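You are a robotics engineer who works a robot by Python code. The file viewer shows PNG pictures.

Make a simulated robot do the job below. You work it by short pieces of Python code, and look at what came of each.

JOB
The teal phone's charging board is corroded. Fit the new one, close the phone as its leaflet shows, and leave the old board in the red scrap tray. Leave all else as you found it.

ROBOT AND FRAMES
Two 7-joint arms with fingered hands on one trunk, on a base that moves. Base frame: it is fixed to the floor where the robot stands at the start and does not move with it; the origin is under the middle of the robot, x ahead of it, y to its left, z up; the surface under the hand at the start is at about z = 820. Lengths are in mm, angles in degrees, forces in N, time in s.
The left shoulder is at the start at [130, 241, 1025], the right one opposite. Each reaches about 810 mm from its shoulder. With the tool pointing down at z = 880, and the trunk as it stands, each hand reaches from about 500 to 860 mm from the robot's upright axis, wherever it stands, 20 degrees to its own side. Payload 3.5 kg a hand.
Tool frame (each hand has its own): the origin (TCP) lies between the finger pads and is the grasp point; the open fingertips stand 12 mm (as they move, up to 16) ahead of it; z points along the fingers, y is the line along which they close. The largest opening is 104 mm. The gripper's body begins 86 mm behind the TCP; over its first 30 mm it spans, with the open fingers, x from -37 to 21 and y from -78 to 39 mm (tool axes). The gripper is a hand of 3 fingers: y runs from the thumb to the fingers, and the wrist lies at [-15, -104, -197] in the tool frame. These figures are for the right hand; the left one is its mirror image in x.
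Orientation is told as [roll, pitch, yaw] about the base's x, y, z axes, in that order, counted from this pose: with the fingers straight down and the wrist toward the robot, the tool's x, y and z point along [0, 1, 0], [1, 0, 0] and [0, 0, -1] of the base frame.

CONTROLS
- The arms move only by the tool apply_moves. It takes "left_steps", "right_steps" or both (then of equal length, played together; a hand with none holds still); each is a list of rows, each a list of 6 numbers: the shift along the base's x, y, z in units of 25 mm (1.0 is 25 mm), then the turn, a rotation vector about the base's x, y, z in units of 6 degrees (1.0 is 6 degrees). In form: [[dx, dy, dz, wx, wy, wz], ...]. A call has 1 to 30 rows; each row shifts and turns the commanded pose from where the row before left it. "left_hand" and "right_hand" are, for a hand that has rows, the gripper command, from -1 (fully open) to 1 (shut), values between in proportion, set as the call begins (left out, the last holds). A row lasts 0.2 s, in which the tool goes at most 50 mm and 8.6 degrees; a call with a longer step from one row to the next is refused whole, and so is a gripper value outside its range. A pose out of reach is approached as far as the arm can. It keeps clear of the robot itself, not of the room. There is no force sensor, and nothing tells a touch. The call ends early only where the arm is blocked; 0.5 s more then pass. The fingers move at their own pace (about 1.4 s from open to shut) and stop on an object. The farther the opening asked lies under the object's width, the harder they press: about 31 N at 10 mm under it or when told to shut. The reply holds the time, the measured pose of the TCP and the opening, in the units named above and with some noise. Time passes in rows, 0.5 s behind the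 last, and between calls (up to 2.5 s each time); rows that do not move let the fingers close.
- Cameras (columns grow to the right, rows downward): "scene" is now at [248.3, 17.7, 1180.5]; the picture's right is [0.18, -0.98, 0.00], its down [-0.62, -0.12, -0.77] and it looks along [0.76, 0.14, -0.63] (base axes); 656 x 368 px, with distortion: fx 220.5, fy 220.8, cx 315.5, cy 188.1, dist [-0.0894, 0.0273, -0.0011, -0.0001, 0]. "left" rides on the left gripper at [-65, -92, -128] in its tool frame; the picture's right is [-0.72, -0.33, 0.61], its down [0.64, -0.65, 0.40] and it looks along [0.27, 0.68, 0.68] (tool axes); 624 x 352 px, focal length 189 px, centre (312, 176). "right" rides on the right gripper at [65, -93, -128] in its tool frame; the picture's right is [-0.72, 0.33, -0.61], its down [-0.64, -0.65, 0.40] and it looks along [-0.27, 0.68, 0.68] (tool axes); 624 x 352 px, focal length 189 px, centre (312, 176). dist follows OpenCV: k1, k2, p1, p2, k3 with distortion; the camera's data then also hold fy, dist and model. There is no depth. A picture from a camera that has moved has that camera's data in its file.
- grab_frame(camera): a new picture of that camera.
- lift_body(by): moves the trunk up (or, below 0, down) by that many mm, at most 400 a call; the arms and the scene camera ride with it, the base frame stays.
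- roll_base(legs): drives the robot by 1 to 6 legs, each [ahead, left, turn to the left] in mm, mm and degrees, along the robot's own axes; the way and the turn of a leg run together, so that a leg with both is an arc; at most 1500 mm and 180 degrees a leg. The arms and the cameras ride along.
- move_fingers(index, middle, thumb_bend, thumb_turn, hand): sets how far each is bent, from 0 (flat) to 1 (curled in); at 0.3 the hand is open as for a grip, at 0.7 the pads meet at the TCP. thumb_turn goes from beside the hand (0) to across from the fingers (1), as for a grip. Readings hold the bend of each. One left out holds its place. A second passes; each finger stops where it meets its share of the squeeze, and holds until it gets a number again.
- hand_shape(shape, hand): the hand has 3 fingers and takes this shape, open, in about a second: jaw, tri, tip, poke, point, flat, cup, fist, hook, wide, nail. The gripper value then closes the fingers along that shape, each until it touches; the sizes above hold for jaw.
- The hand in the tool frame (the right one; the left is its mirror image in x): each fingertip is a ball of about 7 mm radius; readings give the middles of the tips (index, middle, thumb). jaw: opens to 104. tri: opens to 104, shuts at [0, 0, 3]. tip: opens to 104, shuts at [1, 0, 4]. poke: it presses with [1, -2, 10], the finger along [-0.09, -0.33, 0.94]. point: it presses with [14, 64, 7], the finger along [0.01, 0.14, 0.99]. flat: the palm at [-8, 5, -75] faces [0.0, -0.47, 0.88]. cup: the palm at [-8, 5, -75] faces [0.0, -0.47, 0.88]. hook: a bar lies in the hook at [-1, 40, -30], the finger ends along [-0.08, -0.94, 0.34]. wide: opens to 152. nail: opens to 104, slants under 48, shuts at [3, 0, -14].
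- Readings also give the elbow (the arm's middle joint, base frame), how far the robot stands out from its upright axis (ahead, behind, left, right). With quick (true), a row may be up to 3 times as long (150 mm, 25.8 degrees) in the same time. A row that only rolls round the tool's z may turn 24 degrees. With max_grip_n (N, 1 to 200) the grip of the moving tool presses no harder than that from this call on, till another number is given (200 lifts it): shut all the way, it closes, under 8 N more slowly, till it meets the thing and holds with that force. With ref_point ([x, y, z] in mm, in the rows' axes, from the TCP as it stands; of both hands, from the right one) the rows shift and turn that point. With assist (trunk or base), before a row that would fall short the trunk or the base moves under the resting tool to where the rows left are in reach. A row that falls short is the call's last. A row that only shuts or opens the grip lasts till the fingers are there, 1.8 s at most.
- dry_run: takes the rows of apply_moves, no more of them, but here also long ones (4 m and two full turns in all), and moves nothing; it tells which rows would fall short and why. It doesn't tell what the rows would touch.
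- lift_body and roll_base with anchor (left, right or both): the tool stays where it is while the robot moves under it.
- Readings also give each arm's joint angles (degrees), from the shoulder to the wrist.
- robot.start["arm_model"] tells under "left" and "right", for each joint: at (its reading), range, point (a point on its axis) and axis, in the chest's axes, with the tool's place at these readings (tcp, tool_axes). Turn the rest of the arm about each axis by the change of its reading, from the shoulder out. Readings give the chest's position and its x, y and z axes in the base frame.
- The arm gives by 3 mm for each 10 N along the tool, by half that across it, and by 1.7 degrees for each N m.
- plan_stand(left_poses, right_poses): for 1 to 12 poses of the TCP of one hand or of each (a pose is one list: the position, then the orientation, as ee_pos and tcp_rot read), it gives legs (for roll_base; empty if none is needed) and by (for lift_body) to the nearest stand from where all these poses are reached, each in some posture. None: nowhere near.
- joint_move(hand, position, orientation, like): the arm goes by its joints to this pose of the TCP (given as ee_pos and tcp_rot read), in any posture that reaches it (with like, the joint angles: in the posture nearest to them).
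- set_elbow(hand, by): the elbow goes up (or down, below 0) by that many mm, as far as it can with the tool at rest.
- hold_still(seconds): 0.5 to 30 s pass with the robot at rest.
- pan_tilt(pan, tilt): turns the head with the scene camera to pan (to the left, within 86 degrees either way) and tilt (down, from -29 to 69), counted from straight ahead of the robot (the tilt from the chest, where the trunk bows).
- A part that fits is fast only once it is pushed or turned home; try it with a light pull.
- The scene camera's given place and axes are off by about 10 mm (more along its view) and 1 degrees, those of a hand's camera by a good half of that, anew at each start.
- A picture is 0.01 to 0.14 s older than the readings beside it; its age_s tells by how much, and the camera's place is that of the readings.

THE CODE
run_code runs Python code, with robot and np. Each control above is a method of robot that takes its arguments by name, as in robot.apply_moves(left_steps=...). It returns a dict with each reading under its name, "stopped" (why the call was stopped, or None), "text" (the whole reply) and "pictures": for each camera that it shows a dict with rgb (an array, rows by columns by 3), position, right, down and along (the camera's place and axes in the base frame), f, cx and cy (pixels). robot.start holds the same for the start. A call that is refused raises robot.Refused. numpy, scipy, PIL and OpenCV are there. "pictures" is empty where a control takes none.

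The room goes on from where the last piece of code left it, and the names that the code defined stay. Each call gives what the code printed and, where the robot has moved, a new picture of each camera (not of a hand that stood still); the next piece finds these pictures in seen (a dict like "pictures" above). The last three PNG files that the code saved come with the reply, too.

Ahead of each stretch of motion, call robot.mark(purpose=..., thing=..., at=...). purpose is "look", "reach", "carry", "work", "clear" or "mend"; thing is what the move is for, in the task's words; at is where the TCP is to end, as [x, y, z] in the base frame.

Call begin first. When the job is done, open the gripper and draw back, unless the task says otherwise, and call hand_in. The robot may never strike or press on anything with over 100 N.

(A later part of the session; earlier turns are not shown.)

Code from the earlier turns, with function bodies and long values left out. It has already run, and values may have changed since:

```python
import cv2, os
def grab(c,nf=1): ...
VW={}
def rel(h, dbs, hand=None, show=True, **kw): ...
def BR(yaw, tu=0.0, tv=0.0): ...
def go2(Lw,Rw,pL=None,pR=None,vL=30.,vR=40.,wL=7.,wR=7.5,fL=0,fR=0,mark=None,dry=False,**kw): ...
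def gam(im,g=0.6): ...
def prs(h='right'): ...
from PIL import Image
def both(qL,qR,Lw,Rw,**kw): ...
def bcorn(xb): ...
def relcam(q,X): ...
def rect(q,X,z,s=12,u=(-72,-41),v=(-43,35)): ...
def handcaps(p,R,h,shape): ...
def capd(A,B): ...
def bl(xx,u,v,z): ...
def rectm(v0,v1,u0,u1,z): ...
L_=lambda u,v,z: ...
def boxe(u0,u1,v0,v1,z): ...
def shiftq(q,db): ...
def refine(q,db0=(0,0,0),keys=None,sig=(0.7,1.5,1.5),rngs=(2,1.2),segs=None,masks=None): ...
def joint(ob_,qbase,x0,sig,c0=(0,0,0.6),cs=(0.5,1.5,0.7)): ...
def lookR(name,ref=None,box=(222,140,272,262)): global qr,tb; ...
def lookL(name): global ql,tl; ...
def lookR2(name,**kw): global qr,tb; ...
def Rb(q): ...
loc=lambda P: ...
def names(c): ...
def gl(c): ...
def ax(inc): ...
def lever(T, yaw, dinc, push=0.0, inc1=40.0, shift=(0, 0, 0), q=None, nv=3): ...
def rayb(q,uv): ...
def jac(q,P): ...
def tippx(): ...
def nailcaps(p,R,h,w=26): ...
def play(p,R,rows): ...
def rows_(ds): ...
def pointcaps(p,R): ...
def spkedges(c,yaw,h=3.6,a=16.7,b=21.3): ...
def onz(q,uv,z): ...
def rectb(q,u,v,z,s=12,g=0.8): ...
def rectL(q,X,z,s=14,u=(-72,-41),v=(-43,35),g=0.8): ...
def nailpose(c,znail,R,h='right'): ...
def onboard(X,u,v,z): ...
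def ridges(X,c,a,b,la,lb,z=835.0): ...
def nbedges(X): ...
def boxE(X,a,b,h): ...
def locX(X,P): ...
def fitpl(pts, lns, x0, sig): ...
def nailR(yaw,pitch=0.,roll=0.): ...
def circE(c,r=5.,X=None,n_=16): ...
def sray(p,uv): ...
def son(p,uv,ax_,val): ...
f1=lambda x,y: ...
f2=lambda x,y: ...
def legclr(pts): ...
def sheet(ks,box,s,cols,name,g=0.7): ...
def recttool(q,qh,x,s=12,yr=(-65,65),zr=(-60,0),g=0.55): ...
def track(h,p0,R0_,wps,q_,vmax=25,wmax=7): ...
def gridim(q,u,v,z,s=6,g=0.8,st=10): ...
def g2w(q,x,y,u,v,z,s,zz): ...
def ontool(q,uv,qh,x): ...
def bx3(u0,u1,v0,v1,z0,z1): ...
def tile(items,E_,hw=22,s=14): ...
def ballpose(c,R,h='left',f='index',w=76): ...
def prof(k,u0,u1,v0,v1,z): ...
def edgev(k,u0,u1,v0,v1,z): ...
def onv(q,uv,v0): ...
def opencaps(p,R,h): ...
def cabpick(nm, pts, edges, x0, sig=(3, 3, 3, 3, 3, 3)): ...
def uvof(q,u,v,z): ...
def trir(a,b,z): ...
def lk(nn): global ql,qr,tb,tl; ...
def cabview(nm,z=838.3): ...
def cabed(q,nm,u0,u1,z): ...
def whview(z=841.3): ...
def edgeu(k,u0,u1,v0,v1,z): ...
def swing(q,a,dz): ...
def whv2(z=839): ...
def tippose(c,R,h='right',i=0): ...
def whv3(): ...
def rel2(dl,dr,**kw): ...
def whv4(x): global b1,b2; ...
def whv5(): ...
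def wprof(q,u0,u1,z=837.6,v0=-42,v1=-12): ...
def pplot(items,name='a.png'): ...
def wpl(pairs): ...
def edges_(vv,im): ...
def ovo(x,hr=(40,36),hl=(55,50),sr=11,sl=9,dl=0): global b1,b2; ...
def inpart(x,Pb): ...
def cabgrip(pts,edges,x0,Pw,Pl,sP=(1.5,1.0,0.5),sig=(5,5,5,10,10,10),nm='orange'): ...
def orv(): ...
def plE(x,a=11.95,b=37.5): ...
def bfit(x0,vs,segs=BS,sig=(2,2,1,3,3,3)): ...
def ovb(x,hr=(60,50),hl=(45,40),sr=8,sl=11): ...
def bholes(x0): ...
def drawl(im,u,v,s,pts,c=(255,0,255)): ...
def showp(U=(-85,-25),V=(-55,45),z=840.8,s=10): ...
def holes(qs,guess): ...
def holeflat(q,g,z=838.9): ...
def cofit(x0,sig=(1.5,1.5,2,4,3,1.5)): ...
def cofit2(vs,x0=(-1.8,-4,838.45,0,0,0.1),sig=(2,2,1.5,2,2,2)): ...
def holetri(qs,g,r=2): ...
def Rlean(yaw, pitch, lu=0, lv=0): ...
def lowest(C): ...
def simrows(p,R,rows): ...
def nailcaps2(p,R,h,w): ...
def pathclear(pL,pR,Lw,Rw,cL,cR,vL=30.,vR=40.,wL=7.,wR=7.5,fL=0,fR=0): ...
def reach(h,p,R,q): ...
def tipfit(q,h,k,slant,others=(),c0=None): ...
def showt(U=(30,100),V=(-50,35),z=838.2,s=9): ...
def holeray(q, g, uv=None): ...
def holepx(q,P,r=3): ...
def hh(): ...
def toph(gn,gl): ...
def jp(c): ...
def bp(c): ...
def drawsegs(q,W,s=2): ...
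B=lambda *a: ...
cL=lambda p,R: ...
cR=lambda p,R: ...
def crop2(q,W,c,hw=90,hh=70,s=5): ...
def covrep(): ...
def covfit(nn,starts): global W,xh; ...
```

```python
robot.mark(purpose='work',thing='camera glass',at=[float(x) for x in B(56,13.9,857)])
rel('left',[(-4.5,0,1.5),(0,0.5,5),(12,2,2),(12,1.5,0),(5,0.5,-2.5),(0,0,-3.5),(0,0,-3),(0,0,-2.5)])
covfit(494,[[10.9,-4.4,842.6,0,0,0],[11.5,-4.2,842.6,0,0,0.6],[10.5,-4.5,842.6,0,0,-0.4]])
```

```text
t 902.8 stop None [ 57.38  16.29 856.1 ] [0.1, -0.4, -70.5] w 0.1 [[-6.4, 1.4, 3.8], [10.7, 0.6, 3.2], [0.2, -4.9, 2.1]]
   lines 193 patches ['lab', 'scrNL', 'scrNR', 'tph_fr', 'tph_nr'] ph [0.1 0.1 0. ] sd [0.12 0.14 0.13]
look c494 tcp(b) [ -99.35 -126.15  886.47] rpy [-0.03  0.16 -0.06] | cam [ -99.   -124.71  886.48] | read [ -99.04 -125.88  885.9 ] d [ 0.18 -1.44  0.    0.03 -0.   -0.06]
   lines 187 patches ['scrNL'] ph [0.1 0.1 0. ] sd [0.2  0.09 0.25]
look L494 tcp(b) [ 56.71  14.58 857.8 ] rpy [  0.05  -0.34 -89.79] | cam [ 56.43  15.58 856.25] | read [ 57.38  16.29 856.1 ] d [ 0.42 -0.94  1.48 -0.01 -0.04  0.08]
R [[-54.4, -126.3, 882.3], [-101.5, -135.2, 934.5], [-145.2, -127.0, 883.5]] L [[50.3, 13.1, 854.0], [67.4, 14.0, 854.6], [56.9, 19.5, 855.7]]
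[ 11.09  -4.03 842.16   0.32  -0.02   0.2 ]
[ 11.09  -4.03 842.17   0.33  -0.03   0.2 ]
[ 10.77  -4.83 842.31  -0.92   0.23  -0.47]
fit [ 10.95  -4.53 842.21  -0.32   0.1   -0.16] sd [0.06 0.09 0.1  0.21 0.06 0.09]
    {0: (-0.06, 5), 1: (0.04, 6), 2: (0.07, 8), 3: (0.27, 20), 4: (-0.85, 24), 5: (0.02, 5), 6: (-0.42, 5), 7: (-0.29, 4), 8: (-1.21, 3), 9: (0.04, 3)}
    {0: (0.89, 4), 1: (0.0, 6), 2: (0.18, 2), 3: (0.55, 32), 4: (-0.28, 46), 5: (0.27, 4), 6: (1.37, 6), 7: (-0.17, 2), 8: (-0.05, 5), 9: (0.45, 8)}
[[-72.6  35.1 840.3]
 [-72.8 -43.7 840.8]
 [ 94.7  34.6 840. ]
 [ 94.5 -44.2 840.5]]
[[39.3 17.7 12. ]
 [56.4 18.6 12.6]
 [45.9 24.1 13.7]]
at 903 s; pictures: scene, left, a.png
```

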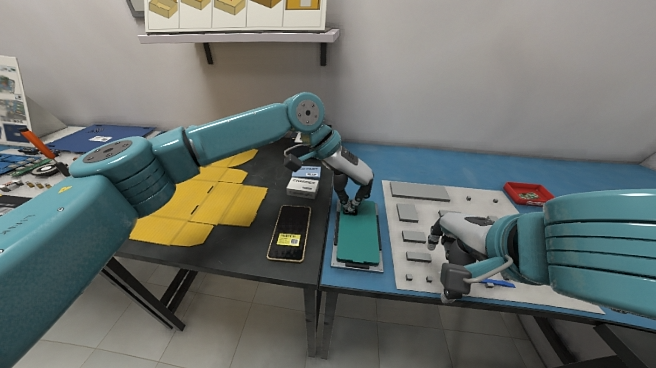

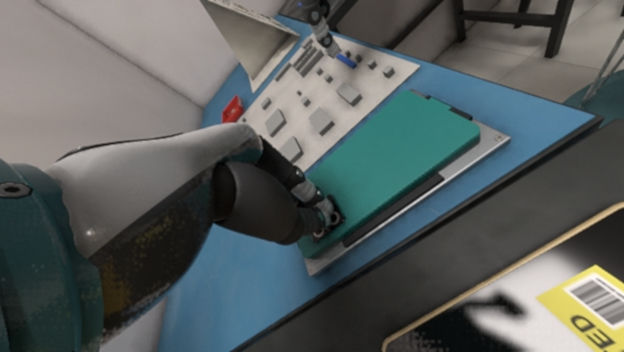

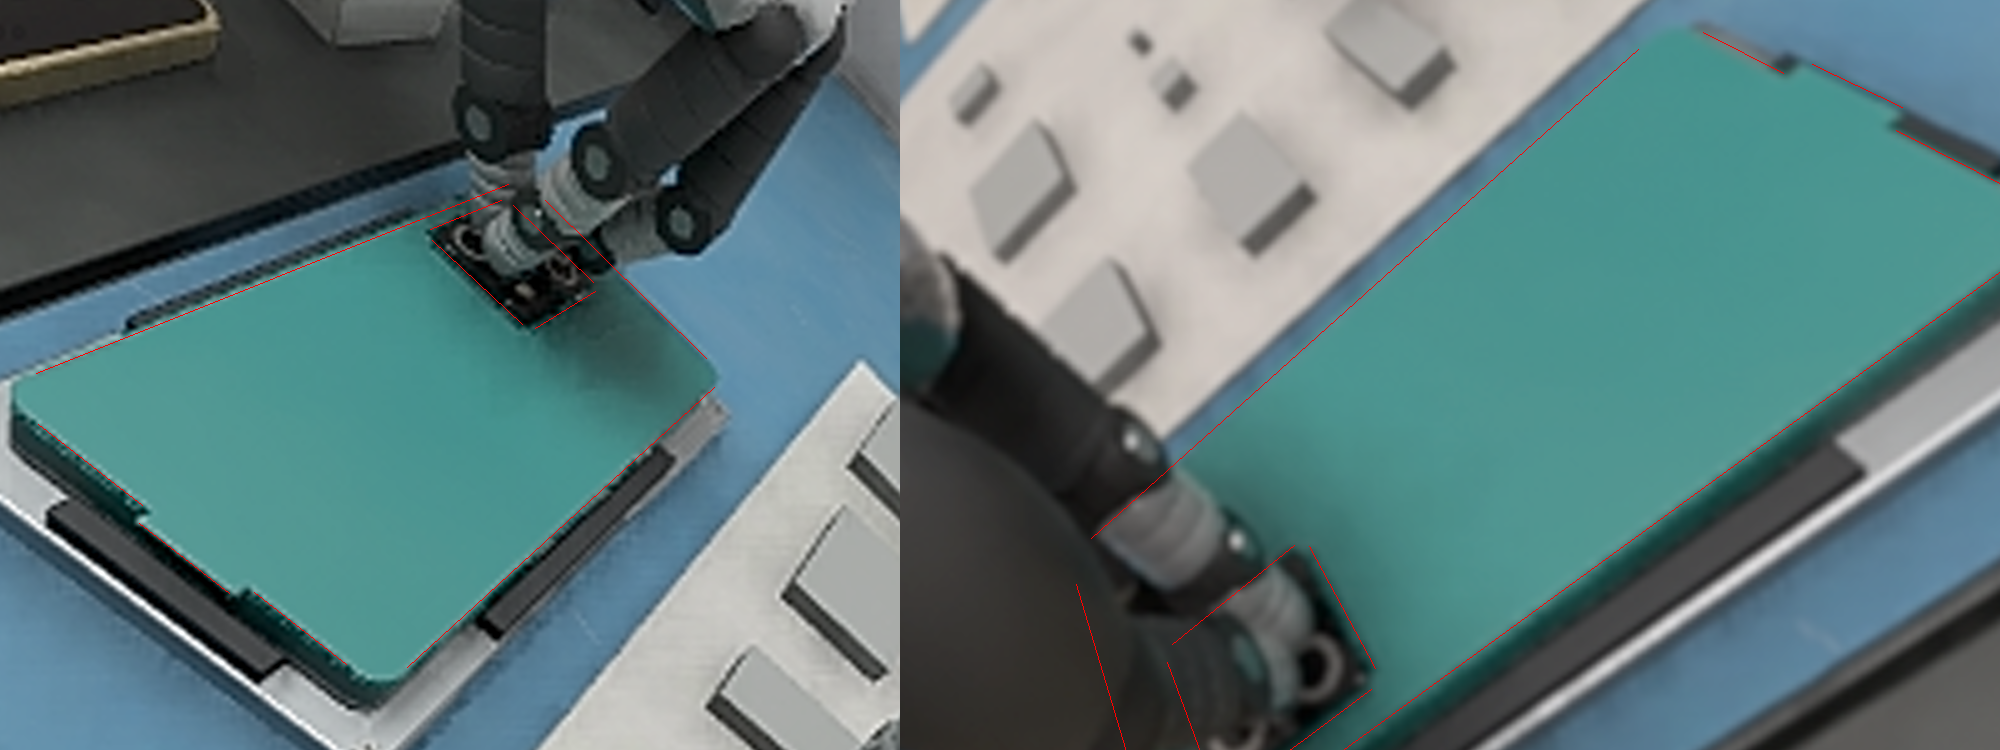

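```python
robot.mark(purpose='clear',thing='teal phone',at=[float(x) for x in B(0,150,965)])
rel('left',[(0,0,8),(0,2,16),(-3,6,20)])
Lw=[(B(30,80,945),BR(-72)),(B(0,150,965),BR(-50))]
Rw=[(B(-70,-200,930),BR(0)),(B(-10,-290,960),BR(-5))]
r=go2(Lw,Rw,vL=30.,vR=30.,mark=('clear','teal phone','left'),left_hand=-1,right_hand=-1)
sc=grab('scene',8) if r is not None else None
if r is not None:
    pr=grab('right',8);pl=grab('left',8)
    f2=lambda p:cv2.resize(gam(np.clip(p['rgb'],0,255).astype(np.uint8),0.85),None,fx=2,fy=2,interpolation=cv2.INTER_CUBIC)
    Image.fromarray(np.vstack([f2(pr),f2(pl)])).save('a.png')
    s0=robot.start['pictures']['scene']['rgb']
    Image.fromarray(np.vstack([f2(dict(rgb=s0)),f2(sc)])).save('b.png')
```

```text
t 903.8 stop None [ 55.47  24.16 895.2 ] [0.0, -0.3, -70.6] w 0.1 [[-6.4, 1.4, 3.8], [10.7, 0.6, 3.2], [0.2, -4.9, 2.1]]
t 905.9 stopped None
  left [601.1, 313.3, 963.1] [0.1, 0.0, -30.9] w 103.0 jaw q [123.5, 48.9, -83.5, 110.4, 95.9, -67.8, 17.1]
  right [734.1, -104.0, 961.1] [0.1, -0.2, 14.4] w 90.8 nail q [109.9, 67.0, -65.3, 118.4, 73.7, -90.0, 50.7]
at 914 s; pictures: scene, right, left, a.png, b.png
```

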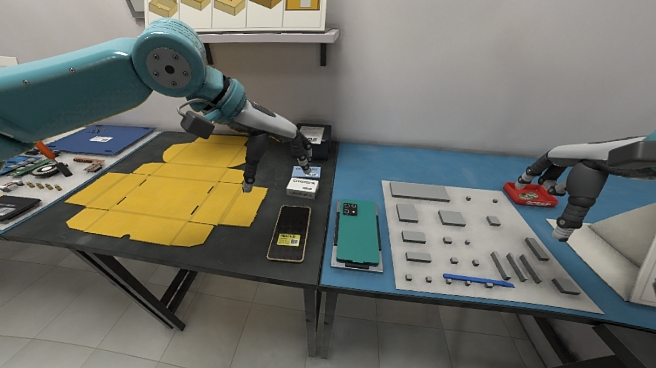

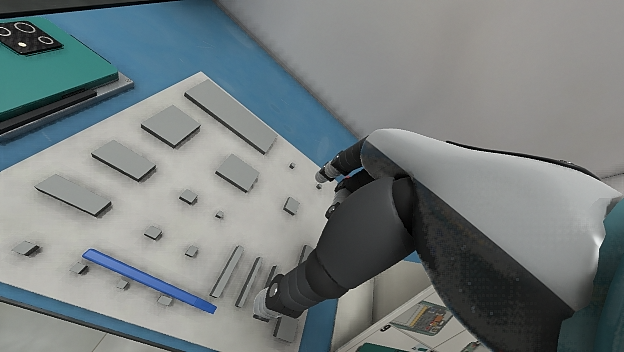

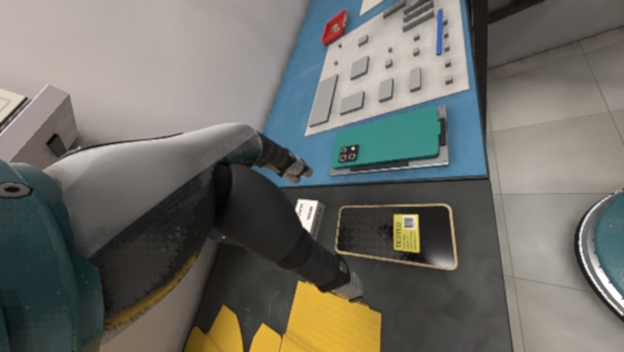

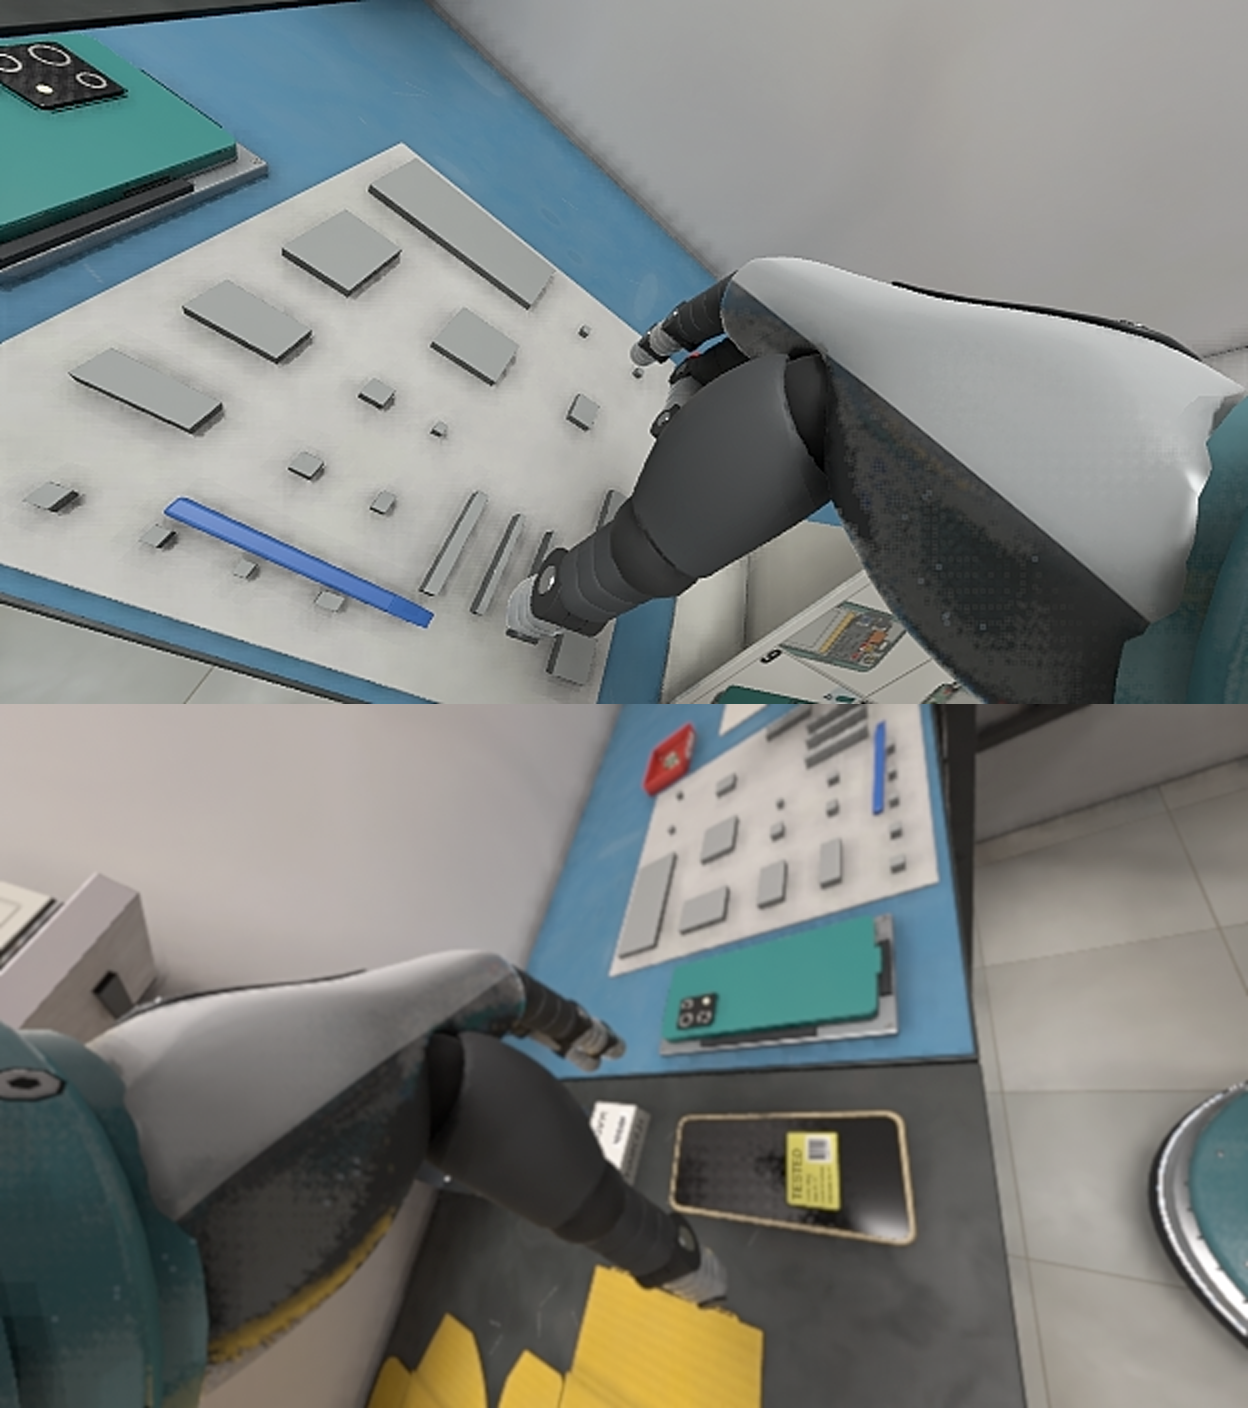

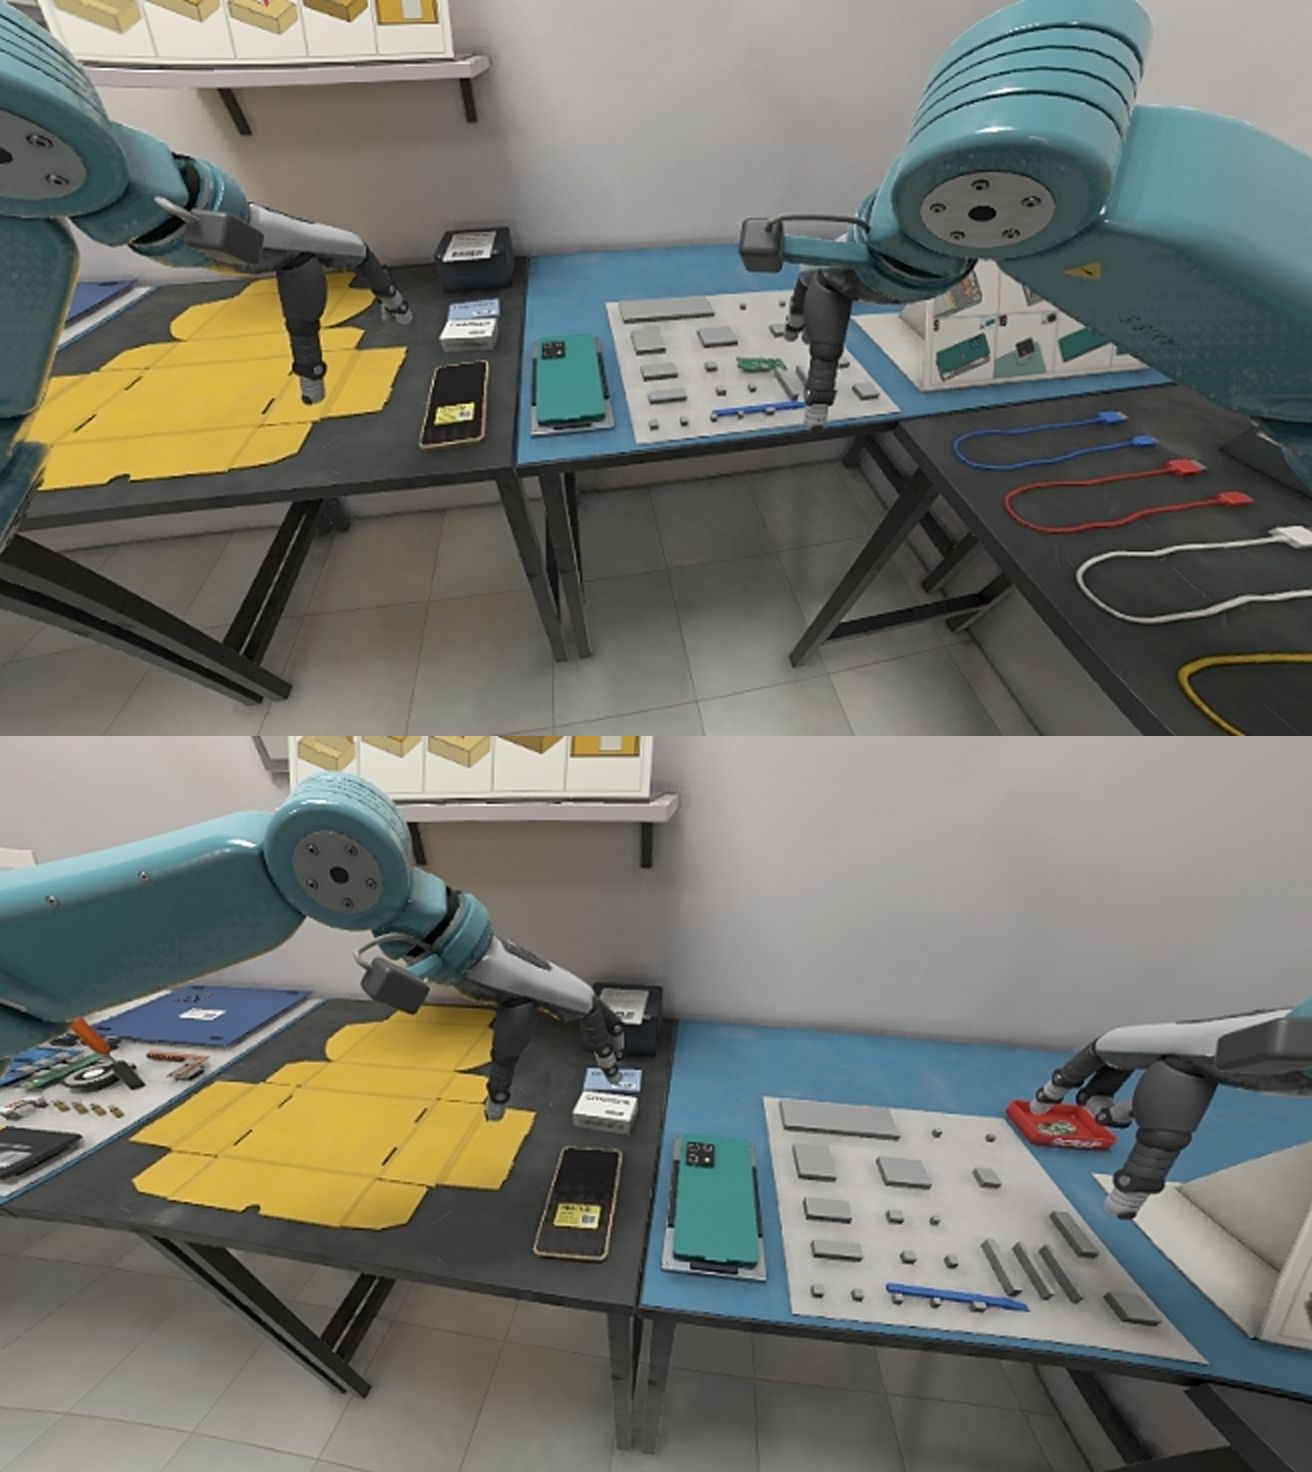

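```python
import os,glob
print([f for f in sorted(glob.glob('*.png'))][:80])
print([k for k in VW.keys() if not (k[0] in 'cLl' and k[1:].rstrip('abcdefg').isdigit())][:40])
s0=robot.start['pictures']['scene']['rgb']
Image.fromarray(cv2.resize(s0[120:205,440:600],None,fx=9,fy=9,interpolation=cv2.INTER_CUBIC)).save('a.png')
t=np.clip(sc['rgb'],0,255).astype(np.uint8)
Image.fromarray(np.hstack([cv2.resize(t[170:220,495:570],None,fx=10,fy=10,interpolation=cv2.INTER_CUBIC),cv2.resize(t[190:290,320:395],None,fx=5,fy=5,interpolation=cv2.INTER_CUBIC)])).save('b.png')
prs('left');prs('right')
```

```text
['a.png', 'b.png', 'c.png', 'l.png', 'r.png', 's.png', 's0.png', 't.png']
['R6b', 'c117v']
t 905.9 [  1.08 151.41 963.1 ] [0.1, 0.0, -30.9] w 103.0 [[-6.0, 54.6, 4.4], [10.7, 59.0, 3.8], [-0.2, -58.7, 2.7]] [0.33, 0.3, 0.3, 0.97]
t 905.9 [ -10.94 -286.41  961.1 ] [0.1, -0.2, 14.4] w 90.8 [[-0.6, 58.9, 1.9], [-9.1, -2.3, -48.0], [0.3, -59.5, 1.1]] [0.31, 0.93, 0.35, 0.97]
at 914 s; pictures: a.png, b.png
```

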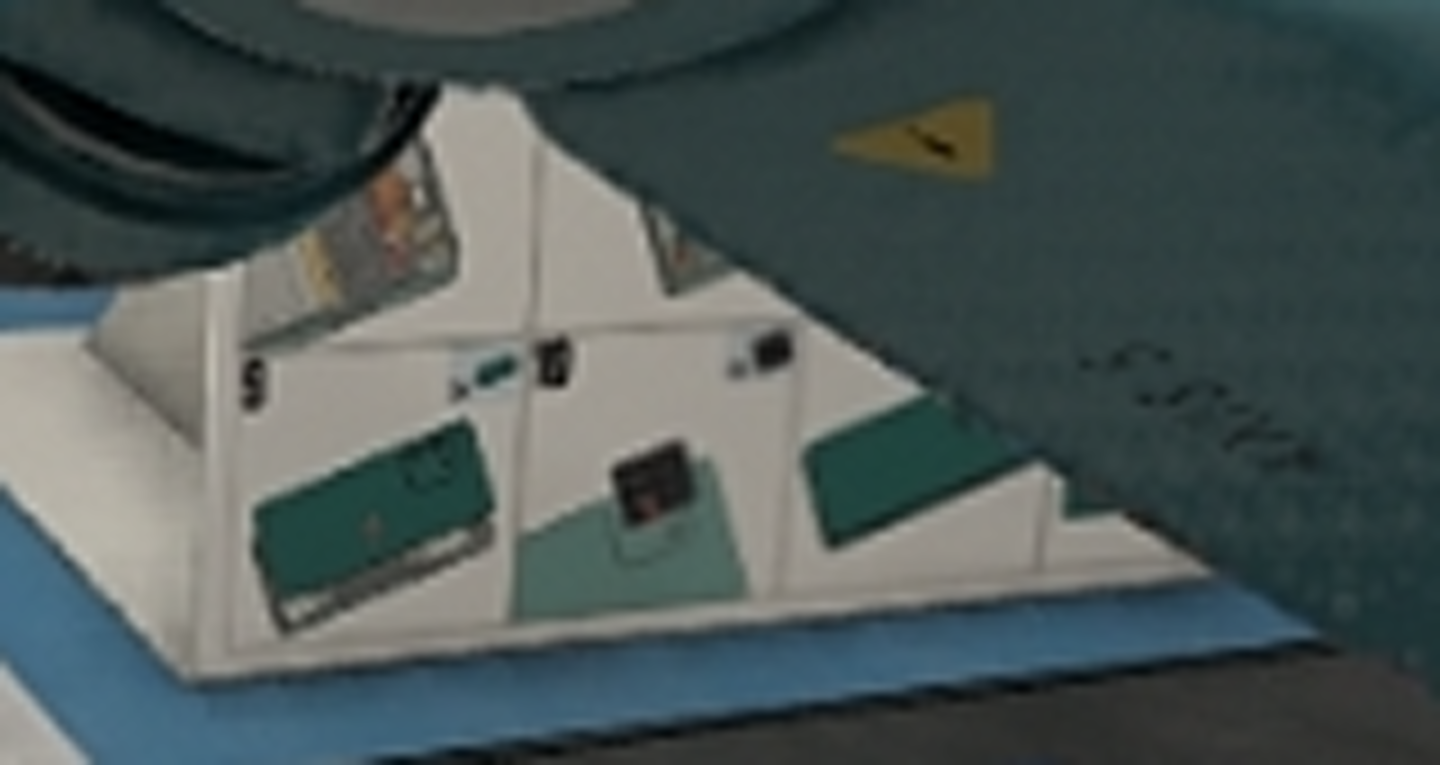

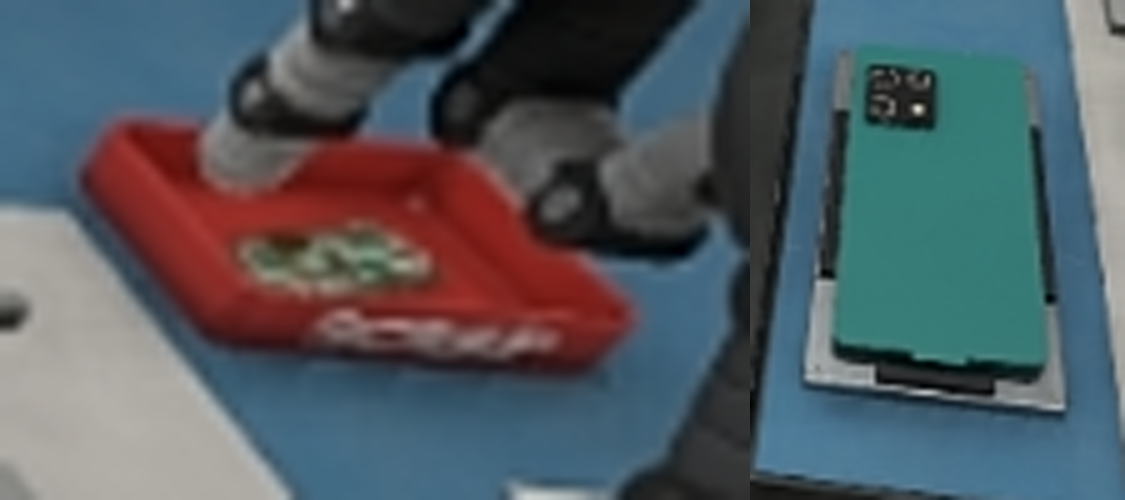

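Request:
hand_in()

```text
Handed in.
```

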